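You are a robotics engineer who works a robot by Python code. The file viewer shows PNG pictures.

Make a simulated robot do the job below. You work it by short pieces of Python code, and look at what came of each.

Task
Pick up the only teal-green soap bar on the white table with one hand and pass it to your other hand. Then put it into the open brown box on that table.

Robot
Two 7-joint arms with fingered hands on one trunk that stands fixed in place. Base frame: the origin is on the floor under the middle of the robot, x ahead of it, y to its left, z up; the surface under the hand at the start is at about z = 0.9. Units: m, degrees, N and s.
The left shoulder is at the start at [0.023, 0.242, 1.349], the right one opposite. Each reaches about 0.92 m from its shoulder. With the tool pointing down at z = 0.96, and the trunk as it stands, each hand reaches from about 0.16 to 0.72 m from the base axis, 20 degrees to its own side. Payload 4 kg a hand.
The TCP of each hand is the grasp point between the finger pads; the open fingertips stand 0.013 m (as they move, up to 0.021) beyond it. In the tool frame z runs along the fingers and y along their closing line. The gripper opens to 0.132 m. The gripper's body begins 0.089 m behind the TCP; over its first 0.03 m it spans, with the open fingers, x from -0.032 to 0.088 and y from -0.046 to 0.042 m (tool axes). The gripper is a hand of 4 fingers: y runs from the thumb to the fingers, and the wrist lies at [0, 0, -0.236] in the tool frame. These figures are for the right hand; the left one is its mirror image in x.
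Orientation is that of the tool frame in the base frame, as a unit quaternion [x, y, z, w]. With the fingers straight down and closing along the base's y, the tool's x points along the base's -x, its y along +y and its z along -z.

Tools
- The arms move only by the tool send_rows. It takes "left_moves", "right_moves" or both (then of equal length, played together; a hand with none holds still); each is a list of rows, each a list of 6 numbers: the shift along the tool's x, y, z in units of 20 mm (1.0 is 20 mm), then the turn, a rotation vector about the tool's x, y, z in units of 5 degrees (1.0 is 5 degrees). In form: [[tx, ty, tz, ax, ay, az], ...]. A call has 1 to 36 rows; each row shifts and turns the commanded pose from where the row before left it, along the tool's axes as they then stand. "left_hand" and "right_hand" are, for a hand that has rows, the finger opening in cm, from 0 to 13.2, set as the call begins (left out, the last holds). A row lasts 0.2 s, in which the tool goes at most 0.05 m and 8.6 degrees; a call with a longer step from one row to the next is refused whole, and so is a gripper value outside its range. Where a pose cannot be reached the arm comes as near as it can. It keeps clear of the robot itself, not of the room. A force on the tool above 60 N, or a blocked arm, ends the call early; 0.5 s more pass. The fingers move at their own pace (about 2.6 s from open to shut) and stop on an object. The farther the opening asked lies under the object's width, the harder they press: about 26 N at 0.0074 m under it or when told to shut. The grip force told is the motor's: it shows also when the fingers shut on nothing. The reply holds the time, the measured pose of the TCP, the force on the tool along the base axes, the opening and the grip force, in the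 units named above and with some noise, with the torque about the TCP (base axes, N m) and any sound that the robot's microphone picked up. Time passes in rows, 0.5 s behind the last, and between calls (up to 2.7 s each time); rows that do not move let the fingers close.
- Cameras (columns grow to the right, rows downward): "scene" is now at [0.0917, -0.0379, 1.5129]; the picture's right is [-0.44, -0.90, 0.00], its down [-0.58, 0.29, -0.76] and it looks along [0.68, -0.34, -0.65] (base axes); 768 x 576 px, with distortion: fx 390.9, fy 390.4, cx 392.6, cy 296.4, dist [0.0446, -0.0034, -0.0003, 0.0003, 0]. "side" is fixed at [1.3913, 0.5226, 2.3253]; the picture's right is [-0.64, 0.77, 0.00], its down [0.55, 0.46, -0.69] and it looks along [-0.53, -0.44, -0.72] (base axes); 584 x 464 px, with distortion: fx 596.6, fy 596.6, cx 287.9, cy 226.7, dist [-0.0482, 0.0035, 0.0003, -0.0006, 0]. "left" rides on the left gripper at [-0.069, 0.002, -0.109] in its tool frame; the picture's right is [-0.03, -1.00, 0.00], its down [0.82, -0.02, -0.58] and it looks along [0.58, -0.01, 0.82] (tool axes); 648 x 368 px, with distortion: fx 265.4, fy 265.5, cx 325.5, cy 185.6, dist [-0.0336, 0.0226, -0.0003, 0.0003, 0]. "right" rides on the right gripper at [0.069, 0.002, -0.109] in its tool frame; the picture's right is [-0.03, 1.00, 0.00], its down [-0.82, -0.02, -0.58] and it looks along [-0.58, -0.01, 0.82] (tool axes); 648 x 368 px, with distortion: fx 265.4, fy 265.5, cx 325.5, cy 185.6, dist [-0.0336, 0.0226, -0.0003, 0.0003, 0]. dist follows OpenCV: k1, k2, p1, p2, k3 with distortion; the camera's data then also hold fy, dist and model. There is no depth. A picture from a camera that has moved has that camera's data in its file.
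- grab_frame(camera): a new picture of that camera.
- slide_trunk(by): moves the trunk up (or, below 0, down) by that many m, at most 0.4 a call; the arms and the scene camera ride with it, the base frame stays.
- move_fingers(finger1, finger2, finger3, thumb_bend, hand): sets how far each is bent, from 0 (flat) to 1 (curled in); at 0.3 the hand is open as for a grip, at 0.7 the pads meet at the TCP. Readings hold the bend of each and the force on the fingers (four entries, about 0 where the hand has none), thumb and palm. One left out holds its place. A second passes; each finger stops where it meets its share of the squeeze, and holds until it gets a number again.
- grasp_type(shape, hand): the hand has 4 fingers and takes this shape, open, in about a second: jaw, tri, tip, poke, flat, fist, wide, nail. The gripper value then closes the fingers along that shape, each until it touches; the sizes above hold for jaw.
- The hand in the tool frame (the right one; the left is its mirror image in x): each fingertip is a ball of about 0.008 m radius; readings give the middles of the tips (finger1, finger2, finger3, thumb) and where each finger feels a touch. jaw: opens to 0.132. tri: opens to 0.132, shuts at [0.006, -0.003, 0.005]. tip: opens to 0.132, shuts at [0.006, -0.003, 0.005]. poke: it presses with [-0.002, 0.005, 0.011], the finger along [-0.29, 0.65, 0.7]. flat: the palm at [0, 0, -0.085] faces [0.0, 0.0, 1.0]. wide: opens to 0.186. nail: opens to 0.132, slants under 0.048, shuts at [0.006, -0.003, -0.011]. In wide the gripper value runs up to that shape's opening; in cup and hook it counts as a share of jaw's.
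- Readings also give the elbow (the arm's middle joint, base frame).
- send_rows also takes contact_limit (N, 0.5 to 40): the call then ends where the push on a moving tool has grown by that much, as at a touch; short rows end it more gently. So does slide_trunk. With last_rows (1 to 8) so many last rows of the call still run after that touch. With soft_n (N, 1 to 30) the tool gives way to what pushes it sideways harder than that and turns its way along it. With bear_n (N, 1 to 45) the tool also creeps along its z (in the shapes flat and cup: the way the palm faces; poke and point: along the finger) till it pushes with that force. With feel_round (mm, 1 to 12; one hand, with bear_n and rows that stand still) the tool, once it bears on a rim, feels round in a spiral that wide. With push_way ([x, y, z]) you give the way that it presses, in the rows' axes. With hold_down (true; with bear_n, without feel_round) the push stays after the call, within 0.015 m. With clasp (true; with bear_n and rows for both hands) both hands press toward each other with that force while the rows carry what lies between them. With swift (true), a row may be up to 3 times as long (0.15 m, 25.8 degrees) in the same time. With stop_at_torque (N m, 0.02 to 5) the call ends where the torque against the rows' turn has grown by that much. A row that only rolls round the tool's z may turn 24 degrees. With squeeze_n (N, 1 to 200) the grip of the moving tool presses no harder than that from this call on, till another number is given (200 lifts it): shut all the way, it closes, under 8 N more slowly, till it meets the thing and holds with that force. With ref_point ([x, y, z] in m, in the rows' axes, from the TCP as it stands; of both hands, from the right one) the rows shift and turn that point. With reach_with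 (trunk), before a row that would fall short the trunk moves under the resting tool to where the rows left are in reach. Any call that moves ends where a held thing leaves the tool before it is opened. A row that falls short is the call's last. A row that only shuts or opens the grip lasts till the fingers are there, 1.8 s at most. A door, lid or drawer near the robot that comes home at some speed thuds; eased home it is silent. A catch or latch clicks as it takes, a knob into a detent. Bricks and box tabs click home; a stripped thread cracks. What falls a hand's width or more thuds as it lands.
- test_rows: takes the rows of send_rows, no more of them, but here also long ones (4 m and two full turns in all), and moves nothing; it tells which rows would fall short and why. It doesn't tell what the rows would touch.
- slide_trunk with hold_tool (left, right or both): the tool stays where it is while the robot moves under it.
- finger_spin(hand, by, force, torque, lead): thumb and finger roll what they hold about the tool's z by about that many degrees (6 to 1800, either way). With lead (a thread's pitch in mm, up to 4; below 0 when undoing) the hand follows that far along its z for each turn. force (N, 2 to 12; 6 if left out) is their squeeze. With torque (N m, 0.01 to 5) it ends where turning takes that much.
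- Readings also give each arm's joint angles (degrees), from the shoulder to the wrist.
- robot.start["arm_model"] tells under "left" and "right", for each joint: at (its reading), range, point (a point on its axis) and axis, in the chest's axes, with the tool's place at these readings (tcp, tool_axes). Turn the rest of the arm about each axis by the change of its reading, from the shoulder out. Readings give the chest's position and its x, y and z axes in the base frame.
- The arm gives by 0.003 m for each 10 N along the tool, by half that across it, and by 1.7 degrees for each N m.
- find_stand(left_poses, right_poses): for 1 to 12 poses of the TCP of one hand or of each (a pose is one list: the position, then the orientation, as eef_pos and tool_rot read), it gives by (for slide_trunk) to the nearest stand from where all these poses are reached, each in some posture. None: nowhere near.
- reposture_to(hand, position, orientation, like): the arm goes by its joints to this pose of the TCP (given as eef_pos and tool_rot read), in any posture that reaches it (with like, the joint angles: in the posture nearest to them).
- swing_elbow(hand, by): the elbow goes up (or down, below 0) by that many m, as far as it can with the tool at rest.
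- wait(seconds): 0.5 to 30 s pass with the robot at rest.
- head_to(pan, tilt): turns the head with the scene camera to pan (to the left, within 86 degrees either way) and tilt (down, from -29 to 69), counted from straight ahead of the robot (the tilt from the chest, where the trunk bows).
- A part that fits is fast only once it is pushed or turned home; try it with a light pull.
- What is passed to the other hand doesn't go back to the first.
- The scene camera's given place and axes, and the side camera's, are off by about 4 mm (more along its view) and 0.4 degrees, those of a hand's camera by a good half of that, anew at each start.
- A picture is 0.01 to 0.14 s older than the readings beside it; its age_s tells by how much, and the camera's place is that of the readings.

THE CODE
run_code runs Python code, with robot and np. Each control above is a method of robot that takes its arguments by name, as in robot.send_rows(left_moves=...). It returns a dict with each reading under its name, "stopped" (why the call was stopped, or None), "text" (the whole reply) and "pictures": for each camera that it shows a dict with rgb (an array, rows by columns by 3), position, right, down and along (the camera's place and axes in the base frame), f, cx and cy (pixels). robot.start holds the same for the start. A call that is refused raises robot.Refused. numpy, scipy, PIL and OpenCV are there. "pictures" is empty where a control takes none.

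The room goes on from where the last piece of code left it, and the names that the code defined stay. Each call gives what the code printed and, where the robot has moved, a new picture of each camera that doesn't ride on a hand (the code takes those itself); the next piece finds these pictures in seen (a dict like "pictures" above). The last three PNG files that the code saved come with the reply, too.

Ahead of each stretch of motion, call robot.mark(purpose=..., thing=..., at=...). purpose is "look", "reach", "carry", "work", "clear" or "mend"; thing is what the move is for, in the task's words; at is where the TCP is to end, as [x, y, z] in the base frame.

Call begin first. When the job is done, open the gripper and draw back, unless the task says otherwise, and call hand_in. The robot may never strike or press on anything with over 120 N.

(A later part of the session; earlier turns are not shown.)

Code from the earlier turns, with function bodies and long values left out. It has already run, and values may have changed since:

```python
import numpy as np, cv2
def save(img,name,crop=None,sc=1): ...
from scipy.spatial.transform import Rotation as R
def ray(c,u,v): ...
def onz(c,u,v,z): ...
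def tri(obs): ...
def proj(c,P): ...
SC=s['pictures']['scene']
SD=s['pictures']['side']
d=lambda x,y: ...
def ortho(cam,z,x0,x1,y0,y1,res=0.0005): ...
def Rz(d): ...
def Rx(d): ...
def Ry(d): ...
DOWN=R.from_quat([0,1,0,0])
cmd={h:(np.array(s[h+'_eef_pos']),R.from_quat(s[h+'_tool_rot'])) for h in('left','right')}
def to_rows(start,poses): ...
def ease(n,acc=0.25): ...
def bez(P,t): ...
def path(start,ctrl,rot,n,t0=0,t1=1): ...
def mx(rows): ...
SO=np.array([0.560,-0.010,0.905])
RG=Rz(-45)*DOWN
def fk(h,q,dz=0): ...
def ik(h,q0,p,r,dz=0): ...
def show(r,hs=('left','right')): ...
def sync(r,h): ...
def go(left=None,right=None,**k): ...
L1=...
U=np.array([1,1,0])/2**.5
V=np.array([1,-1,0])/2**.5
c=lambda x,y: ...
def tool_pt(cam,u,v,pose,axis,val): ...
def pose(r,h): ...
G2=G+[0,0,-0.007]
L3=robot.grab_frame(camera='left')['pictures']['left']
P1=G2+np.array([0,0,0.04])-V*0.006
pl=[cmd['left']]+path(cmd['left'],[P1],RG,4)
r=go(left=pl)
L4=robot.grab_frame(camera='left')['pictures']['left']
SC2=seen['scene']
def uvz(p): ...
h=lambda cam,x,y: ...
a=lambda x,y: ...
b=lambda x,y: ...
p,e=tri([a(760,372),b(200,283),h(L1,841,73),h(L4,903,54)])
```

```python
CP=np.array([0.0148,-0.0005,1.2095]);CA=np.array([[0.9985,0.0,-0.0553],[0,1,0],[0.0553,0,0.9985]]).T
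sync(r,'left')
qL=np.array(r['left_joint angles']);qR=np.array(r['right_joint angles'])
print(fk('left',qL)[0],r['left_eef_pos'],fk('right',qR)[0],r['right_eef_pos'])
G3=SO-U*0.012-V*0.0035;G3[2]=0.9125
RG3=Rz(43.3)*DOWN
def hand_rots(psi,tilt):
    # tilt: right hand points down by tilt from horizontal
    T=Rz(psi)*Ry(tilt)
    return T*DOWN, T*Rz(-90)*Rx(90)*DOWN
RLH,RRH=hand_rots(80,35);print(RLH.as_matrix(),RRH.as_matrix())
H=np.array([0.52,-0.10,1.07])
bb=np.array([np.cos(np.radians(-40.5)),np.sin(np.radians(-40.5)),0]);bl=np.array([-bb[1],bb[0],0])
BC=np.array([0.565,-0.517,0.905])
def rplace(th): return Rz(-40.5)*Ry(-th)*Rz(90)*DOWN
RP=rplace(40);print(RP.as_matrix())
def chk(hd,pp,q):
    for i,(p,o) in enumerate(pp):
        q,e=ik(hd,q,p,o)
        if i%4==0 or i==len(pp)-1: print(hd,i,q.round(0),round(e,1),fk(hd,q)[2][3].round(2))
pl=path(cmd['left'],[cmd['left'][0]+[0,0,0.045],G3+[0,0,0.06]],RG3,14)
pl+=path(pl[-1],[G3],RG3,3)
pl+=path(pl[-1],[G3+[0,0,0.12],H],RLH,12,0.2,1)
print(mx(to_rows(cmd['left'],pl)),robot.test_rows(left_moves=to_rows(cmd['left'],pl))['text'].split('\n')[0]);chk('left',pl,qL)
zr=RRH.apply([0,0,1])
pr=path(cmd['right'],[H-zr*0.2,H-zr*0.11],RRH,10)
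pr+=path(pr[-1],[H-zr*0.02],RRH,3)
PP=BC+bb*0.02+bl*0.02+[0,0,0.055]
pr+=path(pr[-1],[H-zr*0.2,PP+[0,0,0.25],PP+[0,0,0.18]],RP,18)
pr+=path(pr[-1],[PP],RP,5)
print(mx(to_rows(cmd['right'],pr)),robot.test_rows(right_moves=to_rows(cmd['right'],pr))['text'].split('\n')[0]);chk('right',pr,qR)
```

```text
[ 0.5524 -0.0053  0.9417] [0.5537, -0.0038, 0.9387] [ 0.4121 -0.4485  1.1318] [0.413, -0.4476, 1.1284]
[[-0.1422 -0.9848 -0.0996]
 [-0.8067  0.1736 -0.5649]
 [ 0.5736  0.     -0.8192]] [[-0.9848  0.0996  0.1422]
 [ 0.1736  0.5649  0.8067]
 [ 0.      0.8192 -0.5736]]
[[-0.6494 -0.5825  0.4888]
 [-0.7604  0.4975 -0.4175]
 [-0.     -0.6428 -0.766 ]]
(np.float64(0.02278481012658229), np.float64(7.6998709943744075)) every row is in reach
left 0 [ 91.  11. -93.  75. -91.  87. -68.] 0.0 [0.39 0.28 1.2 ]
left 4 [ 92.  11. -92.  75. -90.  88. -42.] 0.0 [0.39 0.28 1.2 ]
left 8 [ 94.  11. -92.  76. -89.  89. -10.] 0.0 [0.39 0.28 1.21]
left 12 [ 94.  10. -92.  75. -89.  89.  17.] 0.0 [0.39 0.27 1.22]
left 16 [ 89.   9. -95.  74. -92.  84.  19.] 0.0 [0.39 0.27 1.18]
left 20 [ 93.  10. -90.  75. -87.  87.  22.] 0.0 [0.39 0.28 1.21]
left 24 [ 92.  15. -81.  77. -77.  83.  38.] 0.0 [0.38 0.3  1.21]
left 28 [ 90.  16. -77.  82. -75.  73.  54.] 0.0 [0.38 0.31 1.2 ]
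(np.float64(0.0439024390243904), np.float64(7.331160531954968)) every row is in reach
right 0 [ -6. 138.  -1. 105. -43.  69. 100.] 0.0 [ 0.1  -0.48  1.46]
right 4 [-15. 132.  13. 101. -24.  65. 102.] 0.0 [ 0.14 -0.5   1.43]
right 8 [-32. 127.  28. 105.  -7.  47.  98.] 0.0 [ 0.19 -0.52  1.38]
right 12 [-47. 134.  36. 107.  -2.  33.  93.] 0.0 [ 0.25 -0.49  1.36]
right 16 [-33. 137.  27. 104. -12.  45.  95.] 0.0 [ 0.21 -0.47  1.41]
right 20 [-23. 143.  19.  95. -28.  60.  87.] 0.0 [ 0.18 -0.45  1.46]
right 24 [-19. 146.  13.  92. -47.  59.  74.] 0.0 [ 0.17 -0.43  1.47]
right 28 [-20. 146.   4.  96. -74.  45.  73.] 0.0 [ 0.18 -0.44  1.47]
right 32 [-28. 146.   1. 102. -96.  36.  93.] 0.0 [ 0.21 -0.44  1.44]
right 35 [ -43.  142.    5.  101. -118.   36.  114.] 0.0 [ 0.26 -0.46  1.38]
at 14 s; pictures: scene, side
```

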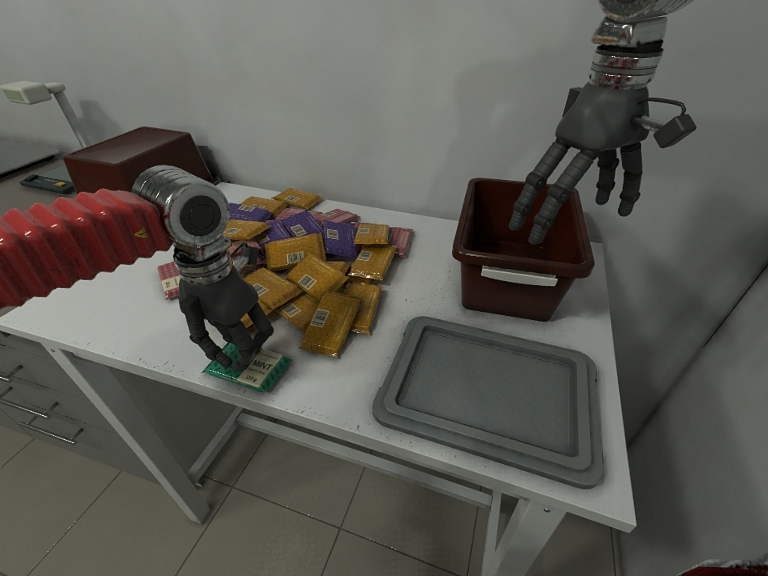

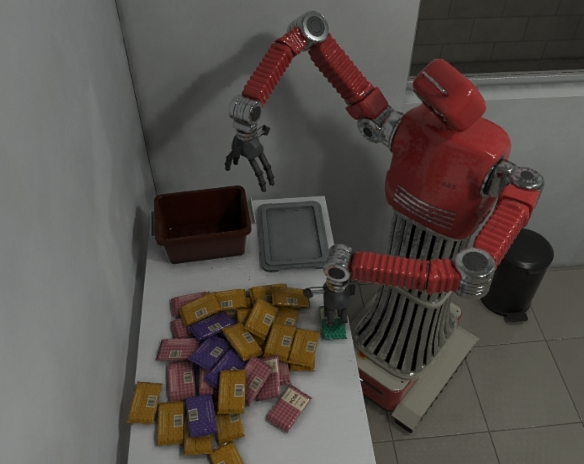

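```python
robot.mark(purpose='mend',thing='teal-green soap bar',at=list(G3+[0,0,0.045]))
p0,r0=cmd['left'];n=13
rv=(RG3*r0.inv()).as_rotvec();pl=[]
for i,e in enumerate(ease(n,0.18)):
    t=(i+1)/n
    pl.append((bez([p0,p0+[0,0,0.05],G3+[0,0,0.06],G3+[0,0,0.045]],t),R.from_rotvec(rv*e)*r0))
print(mx(to_rows(cmd['left'],pl)))
r=go(left=pl,left_hand=8.4);show(r,['left']);print(r['left_fingertips'])
L5=robot.grab_frame(camera='left')['pictures']['left'];save(L5['rgb'],'b.png',None,2)
```

```text
(np.float64(0.010396322034811034), np.float64(7.810185046990737))
t 16.7 stopped None
left [0.549, -0.017, 0.9572] [-0.369, 0.93, 0.0, 0.0] F [0.1, 0.3, -0.3] M [-0.04, -0.03, 0.0] w 0.082 g 0.0 ff [0.1, 0.0, 0.0, 0.0, 0.1, 0.0] q [93.0, 9.3, -92.0, 75.5, -89.6, 87.9, 19.5] el [0.3893, 0.2678, 1.2057]
[[-0.0188, 0.0505, 0.005], [0.0179, 0.0498, 0.0058], [0.018, -0.05, 0.0044], [-0.0178, -0.0507, 0.0053]]
at 17 s; pictures: scene, side, b.png
```

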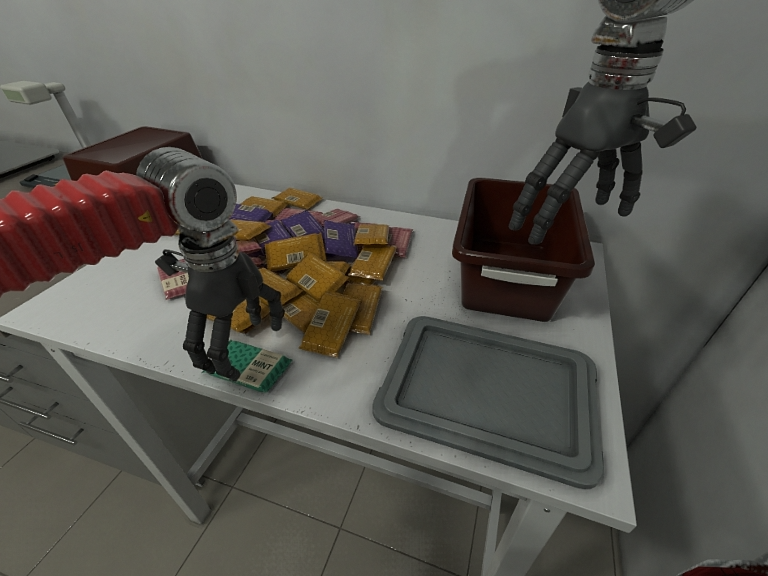

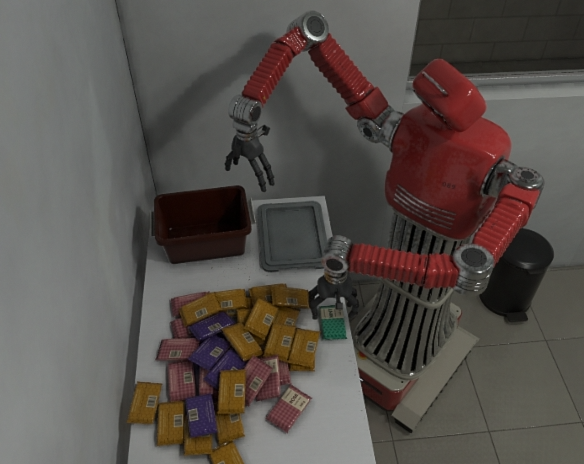

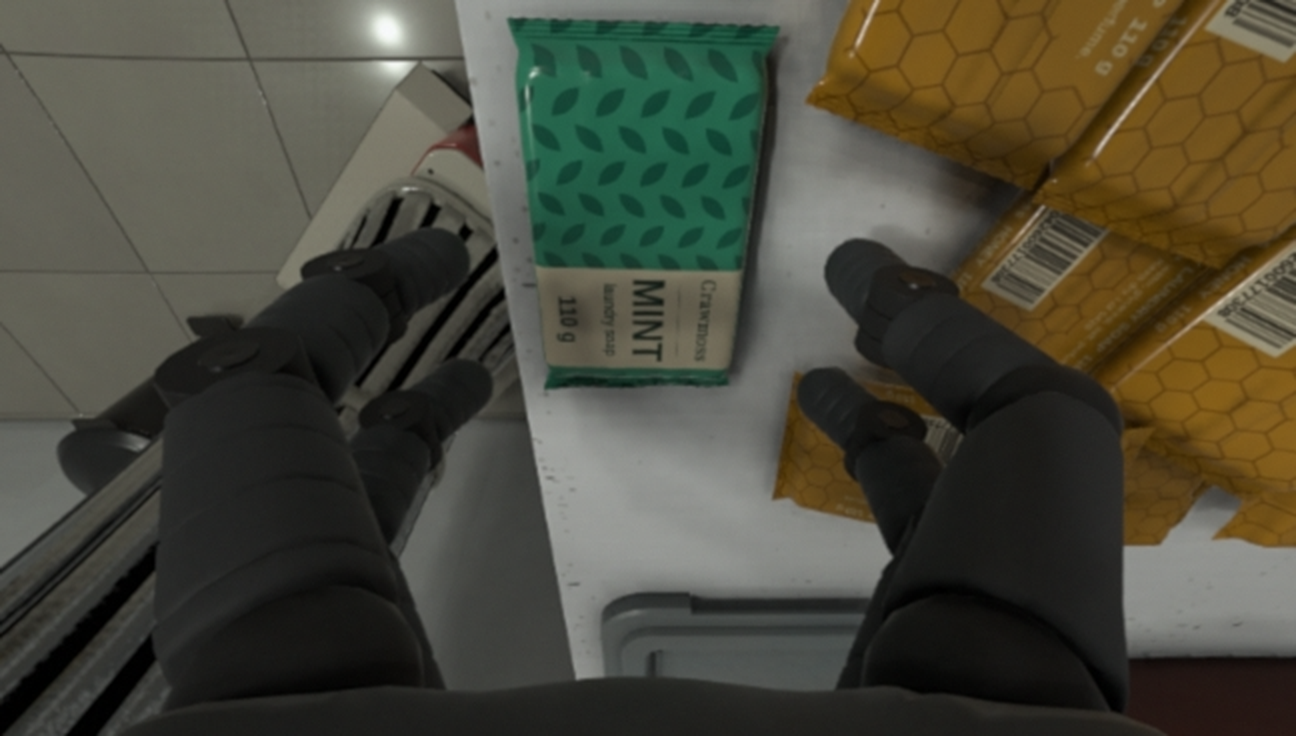

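```python
pp,rr=pose(r,'left')
for n,xy,z in(('c1',(508,18),0.906),('c2',(780,27),0.908),('c3',(729,386),0.906),('c4',(545,388),0.909),('lab l',(536,266),0.912),('lab r',(742,271),0.912),('yel',(807,100),0.926),('yel b',(1033,190),0.926),('edge',(497,250),0.9)):
    q=onz(*h(L5,*xy),z);print(n,uvz(q),rr.inv().apply(q-pp))
```

```text
c1 [ 0.0521 -0.0388  0.906 ] [-0.0637  0.0379  0.0512]
c2 [0.05   0.0298 0.908 ] [-0.0636 -0.0307  0.0492]
c3 [-0.0642  0.0263  0.906 ] [ 0.0506 -0.0306  0.0512]
c4 [-0.0627 -0.0424  0.909 ] [0.0511 0.0381 0.0482]
lab l [-0.0127 -0.0388  0.912 ] [0.0011 0.0359 0.0452]
lab r [-0.0146  0.0257  0.912 ] [ 0.0011 -0.0285  0.0452]
yel [0.0359 0.0346 0.926 ] [-0.0497 -0.0359  0.0312]
yel b [0.0147 0.0974 0.926 ] [-0.0305 -0.0994  0.0312]
edge [-0.0123 -0.0539  0.9   ] [0.0011 0.051  0.0572]
at 17 s; pictures: none, as the robot has not moved
```

```python
G3=G3+RG3.apply([0,0.003,0]);G3[2]=0.9122
robot.mark(purpose='reach',thing='teal-green soap bar',at=list(G3))
r=go(left=path(cmd['left'],[G3+[0,0,0.02],G3],RG3,5));show(r,['left']);print(r['left_fingertips'],r.get('left_touch'))
if not r['stopped']:
    r=robot.send_rows(left_moves=[[0]*6]*4,left_hand=0,squeeze_n=10);show(r,['left']);print(r['left_fingertips'],r.get('left_touch'),r['left_mean force'])
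L6=robot.grab_frame(camera='left')['pictures']['left'];save(L6['rgb'],'b.png',None,2)
```

```text
t 18.0 stopped None
left [0.5468, -0.0151, 0.9139] [-0.368, 0.93, -0.003, 0.0] F [0.2, -0.3, 3.0] M [-0.18, -0.07, -0.01] w 0.0822 g 0.1 ff [0.1, 0.0, 2.9, 0.0, 0.0, 0.1] q [89.5, 9.6, -94.0, 75.6, -92.3, 84.3, 19.4] el [0.3872, 0.2705, 1.1848]
[[-0.0188, 0.0505, 0.005], [0.0179, 0.0498, 0.0058], [0.0184, -0.0493, 0.0044], [-0.0178, -0.0507, 0.0053]] [None, None, [0.0184, -0.052, 0.0133], None]
t 19.7 stopped None
left [0.5475, -0.0155, 0.9137] [-0.368, 0.93, -0.006, 0.002] F [0.5, -0.8, 3.8] M [-0.11, -0.2, 0.01] w 0.065 g 0.1 ff [0.8, 0.6, 1.0, 0.1, 4.6, 0.0] q [89.5, 9.7, -94.0, 75.9, -92.6, 84.0, 19.7] el [0.3862, 0.2687, 1.1829]
[[-0.0176, 0.0474, 0.0051], [0.018, 0.0468, 0.0047], [0.0178, -0.0415, 0.0045], [-0.0177, -0.0369, 0.006]] [[-0.023, 0.0492, 0.0139], [0.0159, 0.044, 0.0105], [0.0182, -0.0424, 0.0136], [-0.0195, -0.0389, 0.0136]] [0.32, -0.26, 3.97]
at 20 s; pictures: scene, side, b.png
```

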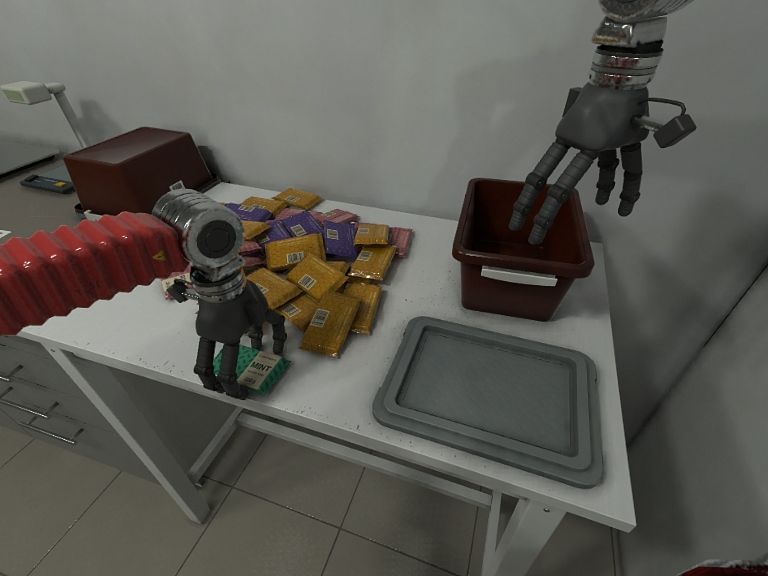

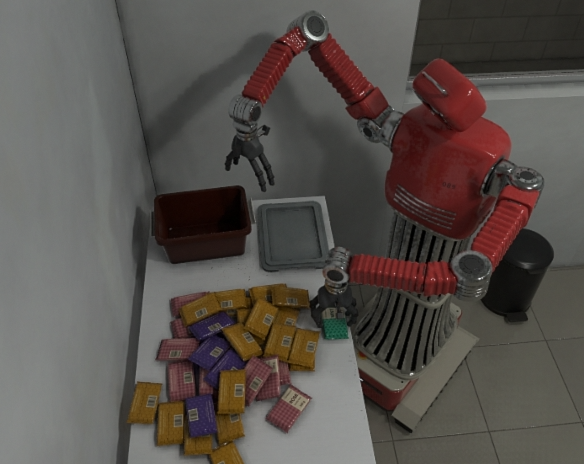

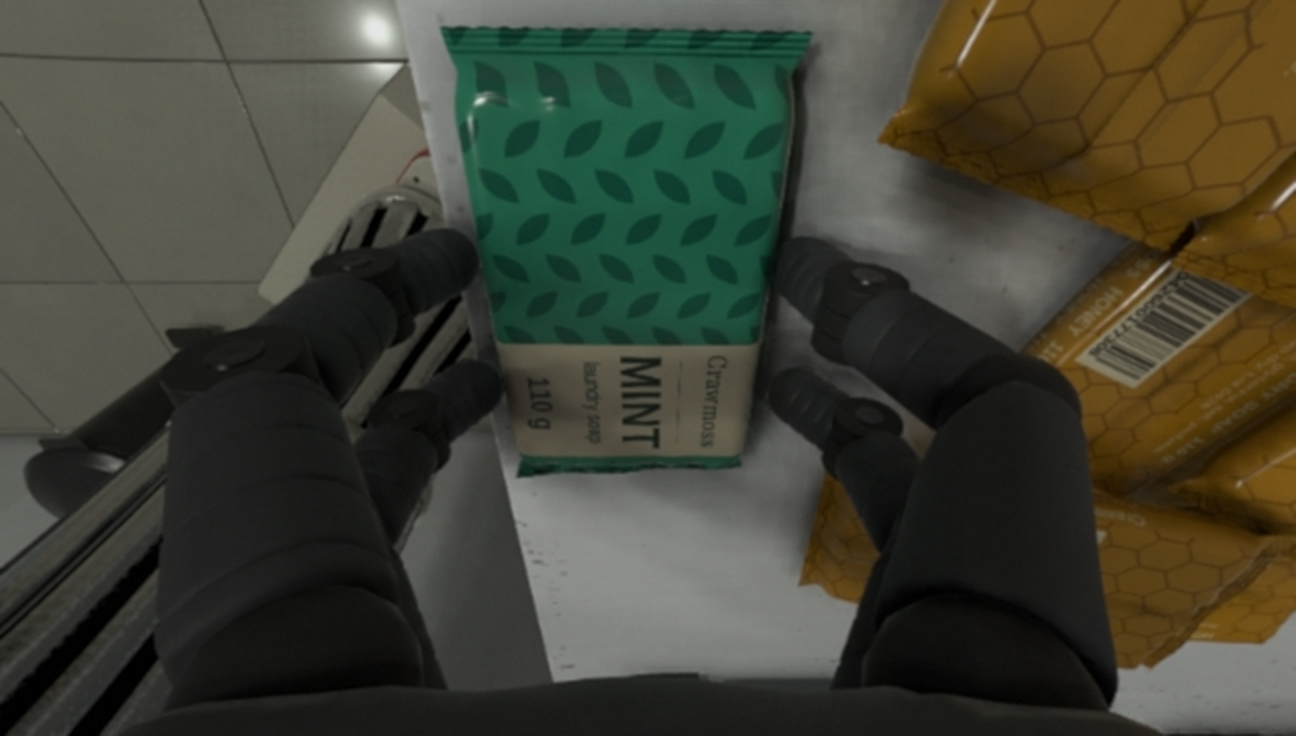

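```python
G4=G3+[0,0,0.001]+RG3.apply([0,0.001,0])
robot.mark(purpose='reach',thing='teal-green soap bar',at=list(G4))
r=go(left=[(G4,RG3)]*4);show(r,['left']);print(r['left_fingertips'],r.get('left_touch'),r.get('left_mean force'),r['left_bend'])
L6=robot.grab_frame(camera='left')['pictures']['left'];save(L6['rgb'],'b.png',None,2)
```

```text
t 21.0 stopped None
left [0.5463, -0.0149, 0.9134] [-0.369, 0.93, -0.003, 0.0] F [-0.7, 1.1, 4.6] M [-0.06, -0.01, 0.07] w 0.0607 g 10.0 ff [8.3, 8.2, 9.7, 0.1, 7.2, 0.1] q [89.5, 9.7, -94.0, 75.9, -92.3, 84.3, 19.8] el [0.3862, 0.2687, 1.1829]
[[-0.0182, 0.046, 0.0049], [0.0182, 0.0451, 0.0045], [0.0177, -0.0362, 0.0043], [-0.0183, -0.035, 0.0049]] [[-0.0204, 0.041, 0.0074], [0.0174, 0.0407, 0.006], [0.0183, -0.0315, 0.0075], [-0.0182, -0.0292, 0.0045]] [0.33, -0.14, 2.85] [0.47, 0.48, 0.53, 0.54]
at 21 s; pictures: scene, side, b.png
```

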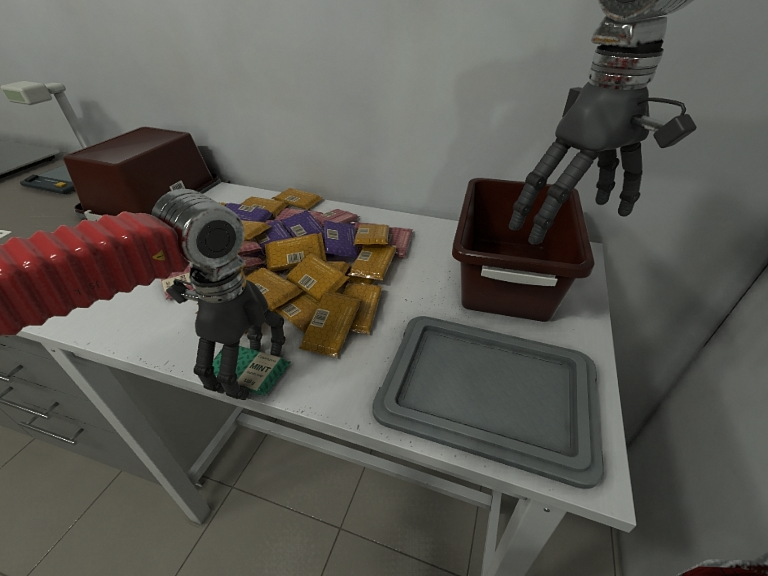

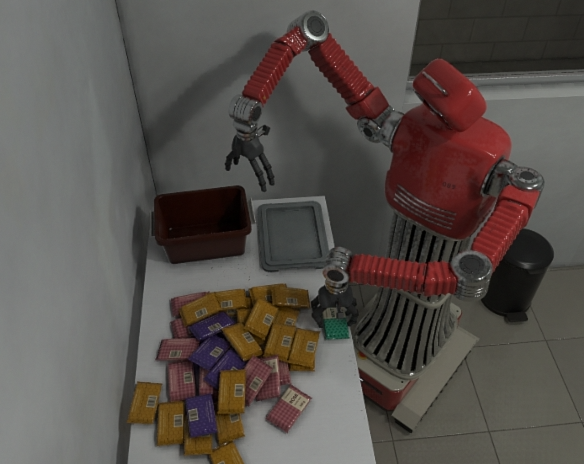

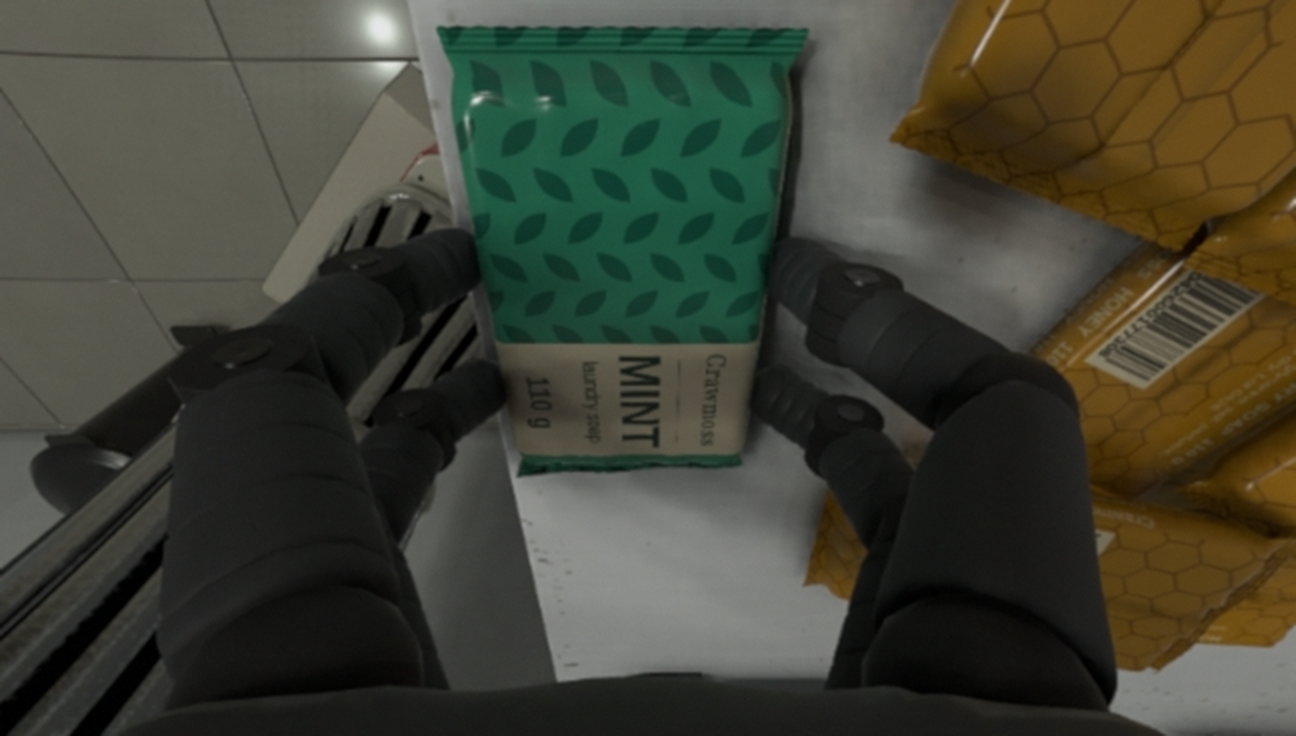

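```python
P1=G4+[0,0,0.035]
robot.mark(purpose='carry',thing='teal-green soap bar',at=list(P1))
r=go(left=[(G4+[0,0,z],RG3) for z in(0.003,0.009,0.017,0.026,0.035)]);show(r,['left']);print(r['left_fingertips'],r.get('left_touch'),r['left_bend'])
L7=robot.grab_frame(camera='left')['pictures']['left'];save(L7['rgb'],'b.png',None,2)
```

```text
t 22.6 stopped None
left [0.5464, -0.0153, 0.9474] [-0.368, 0.93, -0.002, 0.0] F [0.1, 0.3, -1.0] M [0.03, 0.03, 0.0] w 0.0603 g 10.1 ff [8.7, 8.5, 8.5, 0.1, 8.7, 0.0] q [92.2, 10.0, -92.4, 76.6, -90.3, 87.2, 19.9] el [0.3877, 0.2718, 1.201]
[[-0.0181, 0.0447, 0.0045], [0.0189, 0.0441, 0.0053], [0.0177, -0.035, 0.005], [-0.0183, -0.035, 0.0049]] [[-0.0193, 0.0398, 0.0049], [0.0181, 0.039, 0.0046], [0.0185, -0.0304, 0.0046], [-0.0182, -0.0285, 0.005]] [0.47, 0.48, 0.53, 0.54]
at 23 s; pictures: scene, side, b.png
```

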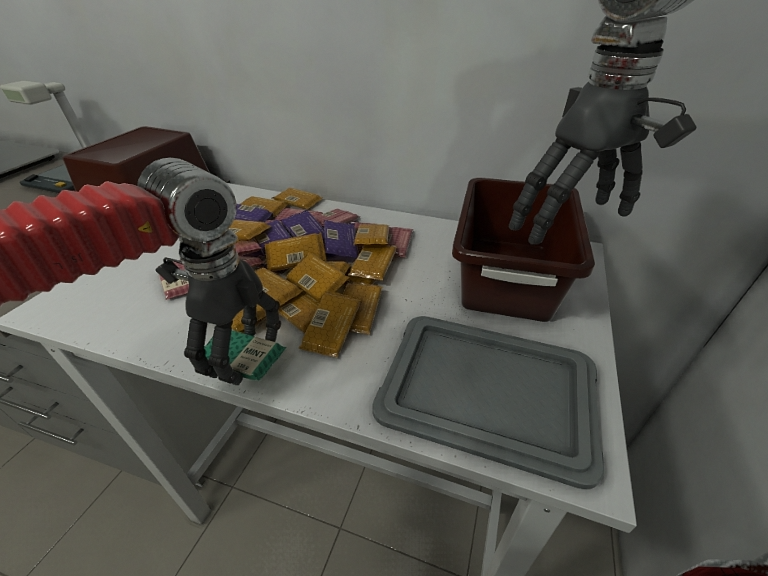

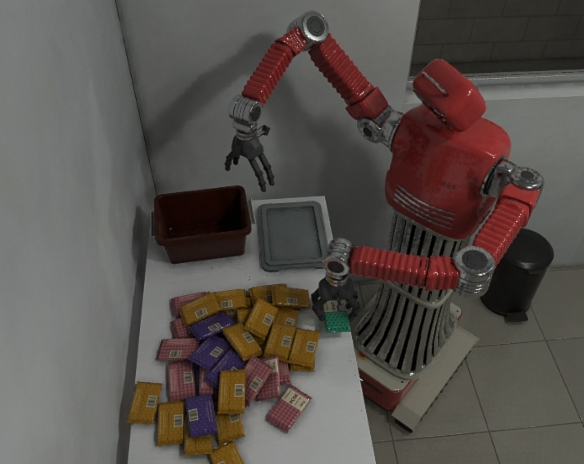

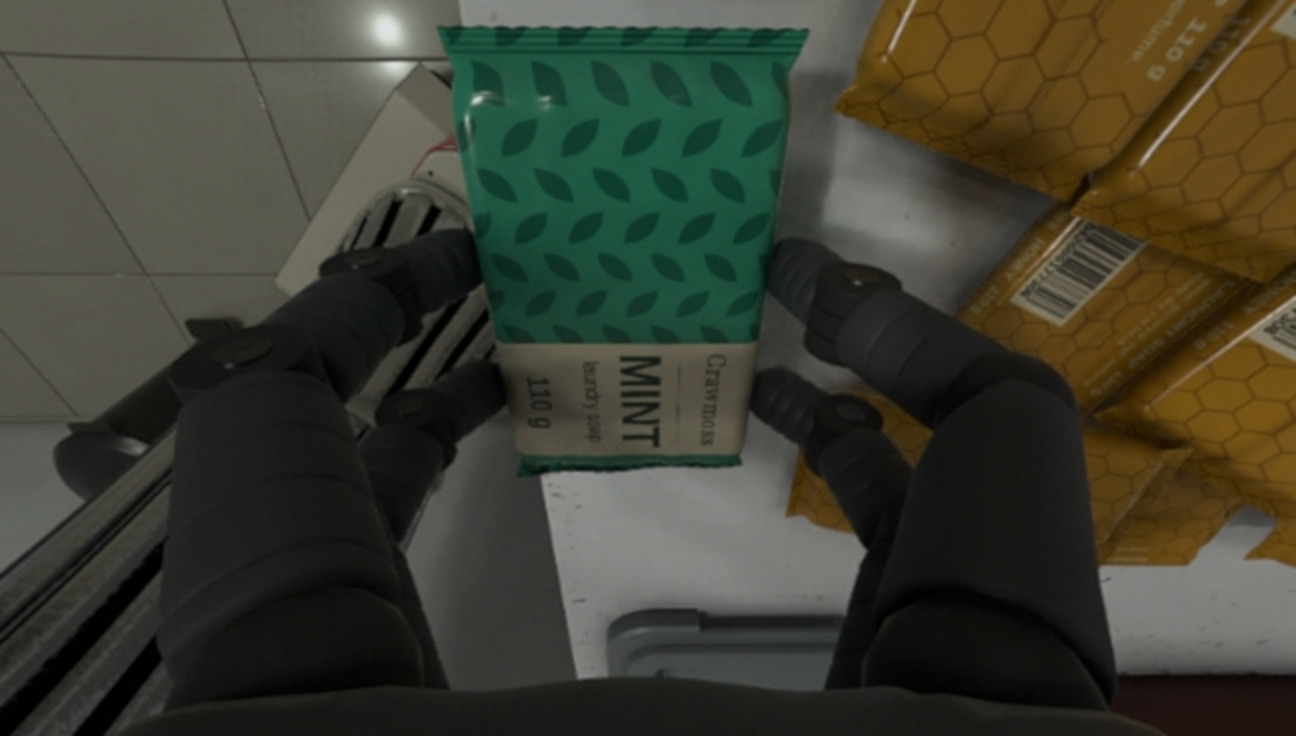

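```python
pp=pose(r,'left')
cs=[tool_pt(L7,x/2-.5,y/2-.5,pp,2,z) for x,y,z in((438,28,0.007),(808,30,0.005),(743,465,0.007),(518,475,0.004))]
print(np.array(cs),np.mean(cs,0))
H=np.array([0.505,-0.13,1.07])
RLH,RRH=hand_rots(80,35);zr=RRH.apply([0,0,1])
GR=H+RLH.apply([0.022,0.005,0.005])     # right TCP at the take; its tips lie 0.005 beyond
pre=GR-zr*0.075
n=14
pl=path(cmd['left'],[P1+[0,0,0.08],H],RLH,n,0.1,0.95)
pr=path(cmd['right'],[pre-zr*0.08,pre],RRH,n,0,0.9)
print(mx(to_rows(cmd['left'],pl)),mx(to_rows(cmd['right'],pr)))
t=robot.test_rows(left_moves=to_rows(cmd['left'],pl+[pl[-1]]*4),right_moves=to_rows(cmd['right'],pr+path(pr[-1],[GR],RRH,4)))['text'];print(t)
```

```text
[[-0.0639  0.0419  0.007 ]
 [-0.0653 -0.0264  0.005 ]
 [ 0.0476 -0.0286  0.007 ]
 [ 0.0507  0.0402  0.004 ]] [-0.0077  0.0068  0.0058]
(np.float64(0.016234616148982788), np.float64(5.157954077906885)) (np.float64(0.02217121415499928), np.float64(5.407818366723788))
every row is in reach
left fingertips at the last pose, as now bent (base frame): [[0.463, -0.112, 1.055], [0.459, -0.141, 1.076], [0.536, -0.155, 1.076], [0.542, -0.126, 1.055]]
right fingertips at the last pose, as now bent (base frame): [[0.486, -0.101, 1.135], [0.522, -0.107, 1.135], [0.507, -0.191, 1.014], [0.472, -0.185, 1.014]]
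at 23 s; pictures: scene, side
```

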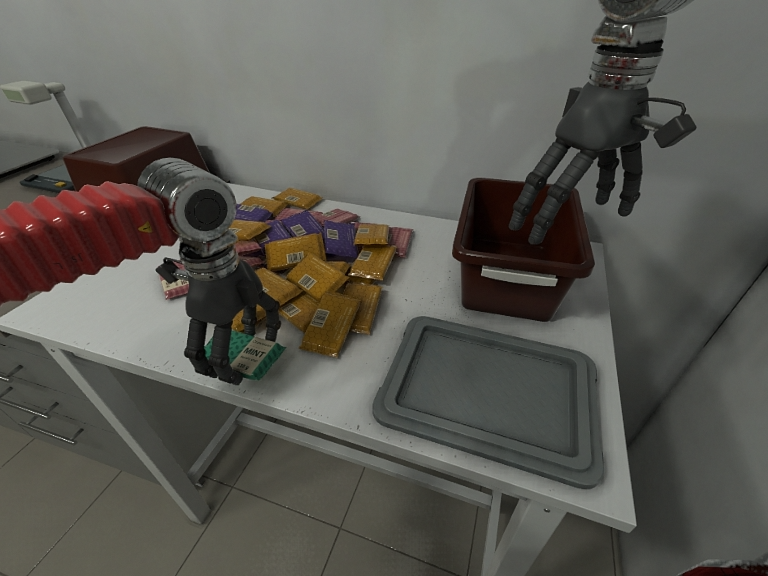

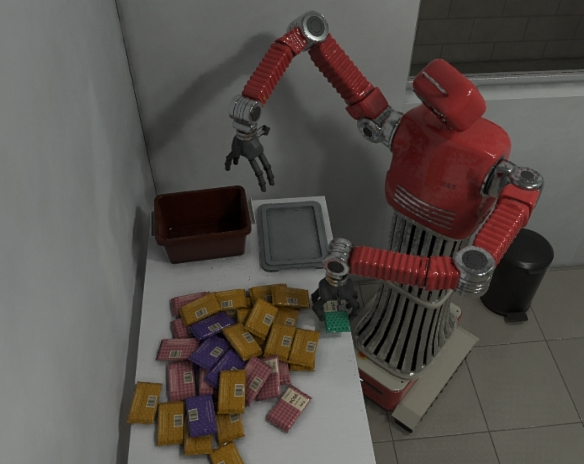

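```python
robot.mark(purpose='carry',thing='teal-green soap bar',at=list(H))
r=go(left=pl,right=pr,right_hand=5.0);show(r);print(r['left_fingertips'],r.get('left_touch'),r['right_fingertips'])
L8=robot.grab_frame(camera='left')['pictures']['left'];save(L8['rgb'],'a.png',None,2)
R1=robot.grab_frame(camera='right')['pictures']['right'];save(R1['rgb'],'b.png',None,2)
```

```text
t 26.4 stopped None
left [0.5054, -0.1315, 1.0682] [-0.61, 0.732, -0.195, -0.23] F [-0.2, 0.2, -1.5] M [-0.04, 0.0, -0.02] w 0.0603 g 10.1 ff [8.7, 8.5, 8.5, 0.0, 8.6, 0.0] q [89.9, 12.6, -76.4, 82.6, -76.8, 72.0, 57.9] el [0.3885, 0.2871, 1.1947]
right [0.4855, -0.2104, 1.1201] [0.077, 0.883, 0.461, 0.039] F [0.1, 1.3, 0.3] M [0.0, -0.01, 0.02] w 0.0498 g 0.0 ff [0.1, 0.1, 0.0, 0.0, 0.0, 0.0] q [-32.1, 121.1, 26.8, 108.2, -9.8, 46.2, 97.3] el [0.1682, -0.5377, 1.3504]
[[-0.0181, 0.0447, 0.0045], [0.0189, 0.0441, 0.0053], [0.0177, -0.035, 0.005], [-0.0183, -0.035, 0.0049]] [[-0.0192, 0.0399, 0.005], [0.0183, 0.0391, 0.0052], [0.0192, -0.0301, 0.0048], [-0.0181, -0.029, 0.0049]] [[0.018, 0.0323, 0.0047], [-0.0182, 0.0335, 0.0051], [-0.0173, -0.0324, 0.0054], [0.0185, -0.0331, 0.0053]]
at 26 s; pictures: scene, side, a.png, b.png
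```

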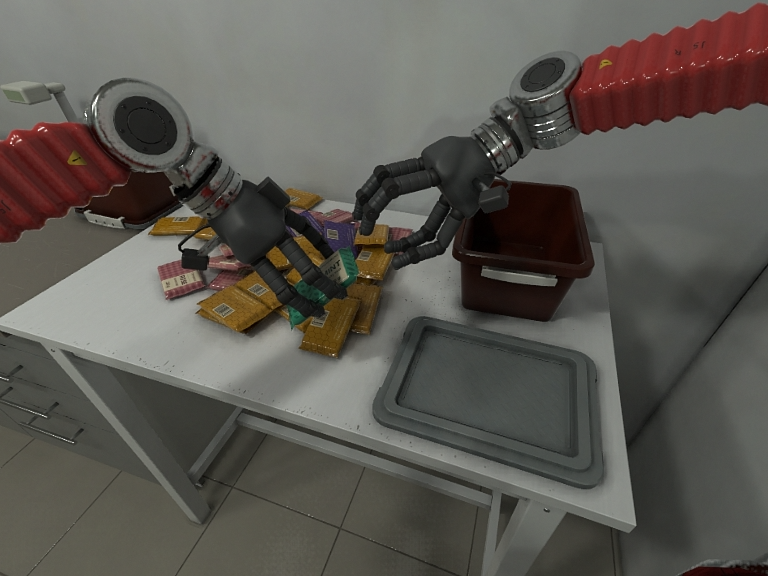

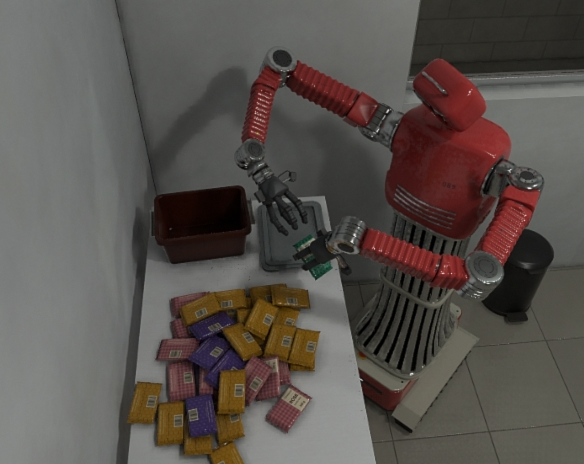

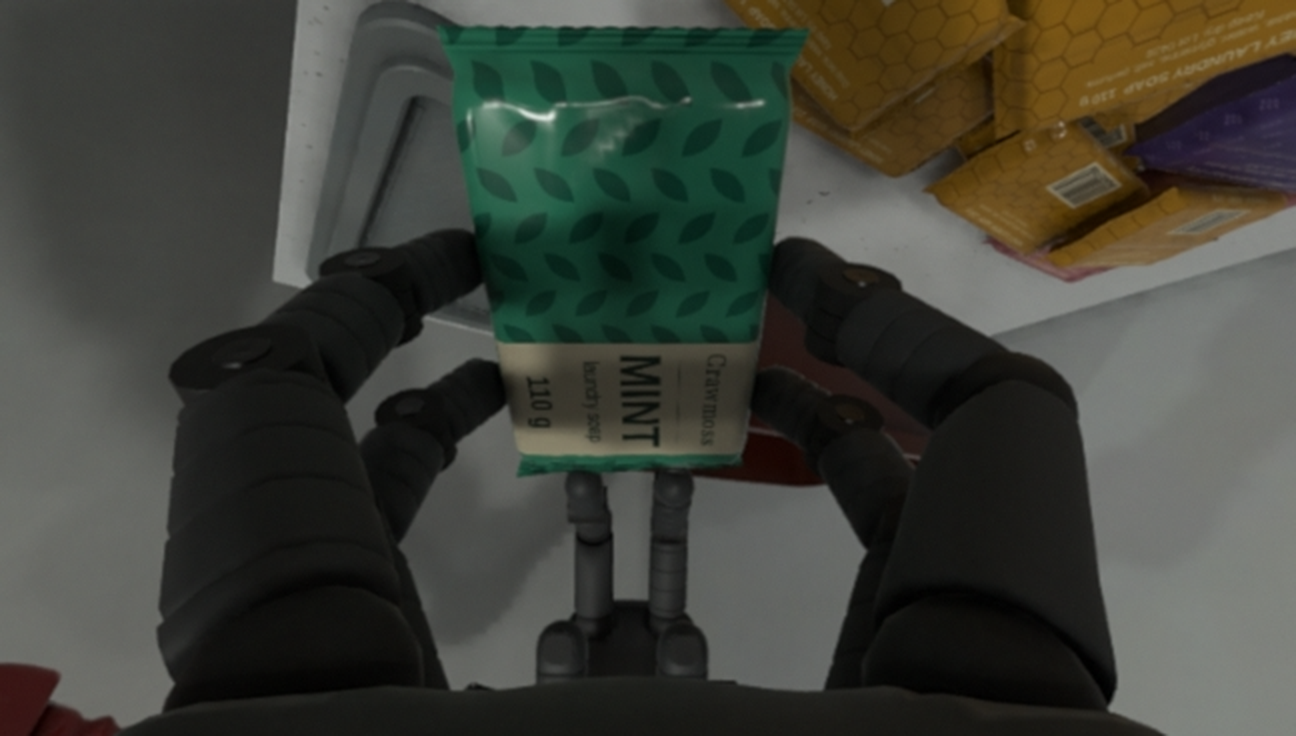

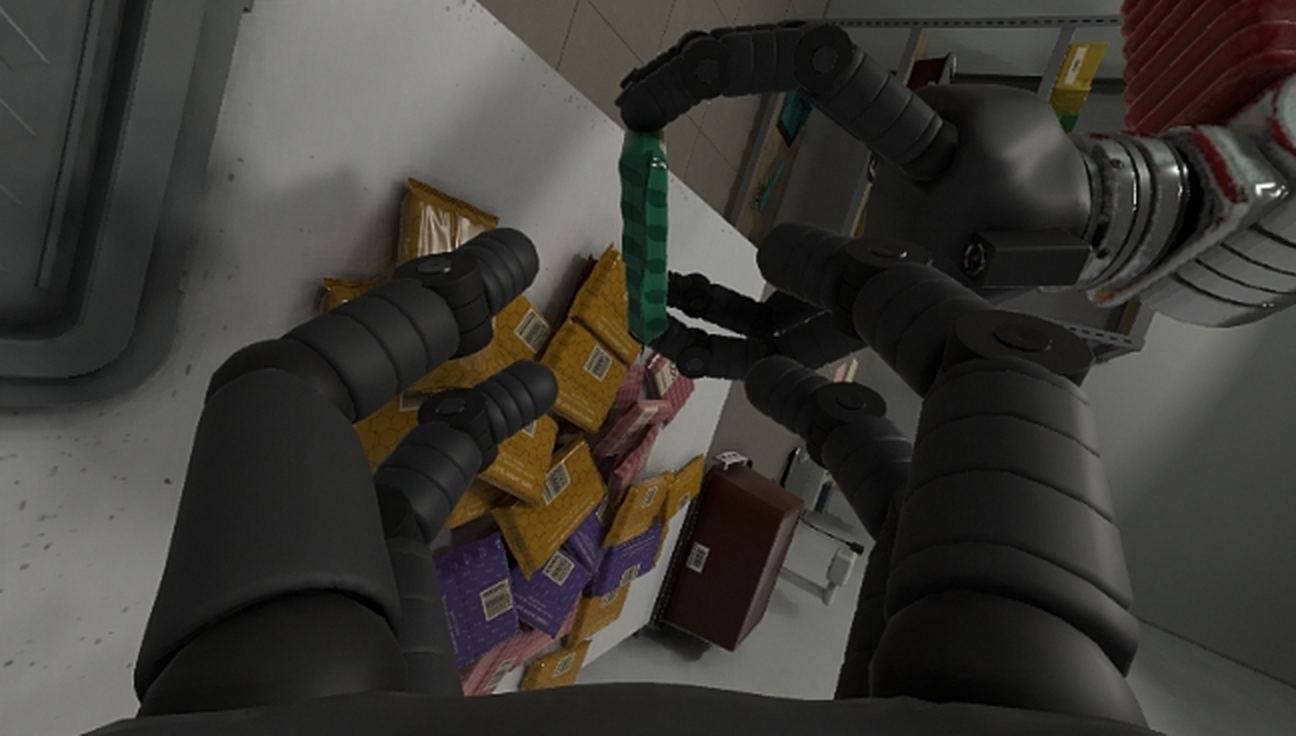

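```python
GR=GR+RLH.apply([0,0,0.0005])
robot.mark(purpose='reach',thing='teal-green soap bar',at=list(GR))
r=go(right=path(cmd['right'],[GR],RRH,6));show(r)
R2=robot.grab_frame(camera='right')['pictures']['right'];save(R2['rgb'],'a.png',None,2)
if not r['stopped'] and max(r['right_finger forces'])<1:
    r=robot.send_rows(right_moves=[[0]*6]*5,right_hand=0,squeeze_n=12);show(r)
    print(r['left_fingertips'],r.get('left_touch'));print(r['right_fingertips'],r.get('right_touch'))
    L9=robot.grab_frame(camera='left')['pictures']['left'];save(L9['rgb'],'b.png',None,2)
    R3=robot.grab_frame(camera='right')['pictures']['right'];save(R3['rgb'],'c.png',None,2)
```

```text
t 27.9 stopped None
left [0.5057, -0.1313, 1.0682] [-0.61, 0.732, -0.195, -0.23] F [0.2, 0.2, -1.2] M [0.0, -0.01, 0.01] w 0.0603 g 9.8 ff [8.7, 8.5, 8.6, 0.0, 8.7, 0.0] q [89.9, 12.6, -76.4, 82.7, -76.9, 72.0, 57.9] el [0.3885, 0.2871, 1.1947]
right [0.4954, -0.1494, 1.0769] [0.076, 0.884, 0.46, 0.039] F [-0.4, -0.6, -0.1] M [0.0, 0.02, 0.02] w 0.0498 g 0.1 ff [0.0, 0.0, 0.0, 0.0, 0.0, 0.1] q [-42.7, 127.5, 32.4, 110.7, -5.7, 35.0, 93.6] el [0.2158, -0.5135, 1.3499]
t 30.7 stopped None
left [0.5054, -0.1323, 1.0691] [-0.61, 0.732, -0.195, -0.23] F [0.8, 0.9, -0.9] M [0.02, -0.01, -0.04] w 0.0603 g 10.3 ff [8.7, 8.6, 8.7, 0.1, 8.8, 0.0] q [90.0, 12.5, -76.3, 82.6, -76.8, 72.1, 57.8] el [0.3905, 0.2868, 1.1965]
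right [0.4946, -0.151, 1.0777] [0.076, 0.884, 0.46, 0.039] F [0.0, -1.5, -0.6] M [0.01, 0.03, 0.03] w 0.0122 g 12.1 ff [11.0, 11.3, 11.2, 0.0, 12.1, 0.0] q [-42.7, 127.5, 32.4, 110.6, -5.7, 35.0, 93.6] el [0.2158, -0.5135, 1.3499]
[[-0.0181, 0.0447, 0.0045], [0.0189, 0.0441, 0.0053], [0.0177, -0.035, 0.005], [-0.0183, -0.035, 0.0049]] [[-0.0184, 0.0403, 0.0048], [0.018, 0.0385, 0.0053], [0.0189, -0.03, 0.0047], [-0.0177, -0.0292, 0.0041]]
[[0.0174, 0.0126, 0.0052], [-0.0181, 0.0137, 0.005], [-0.0183, -0.0132, 0.0055], [0.0182, -0.0135, 0.0047]] [[0.018, 0.0081, 0.0048], [-0.0179, 0.0081, 0.0045], [-0.0183, -0.0077, 0.0058], [0.0176, -0.0083, 0.005]]
at 31 s; pictures: scene, side, a.png, b.png, c.png
```

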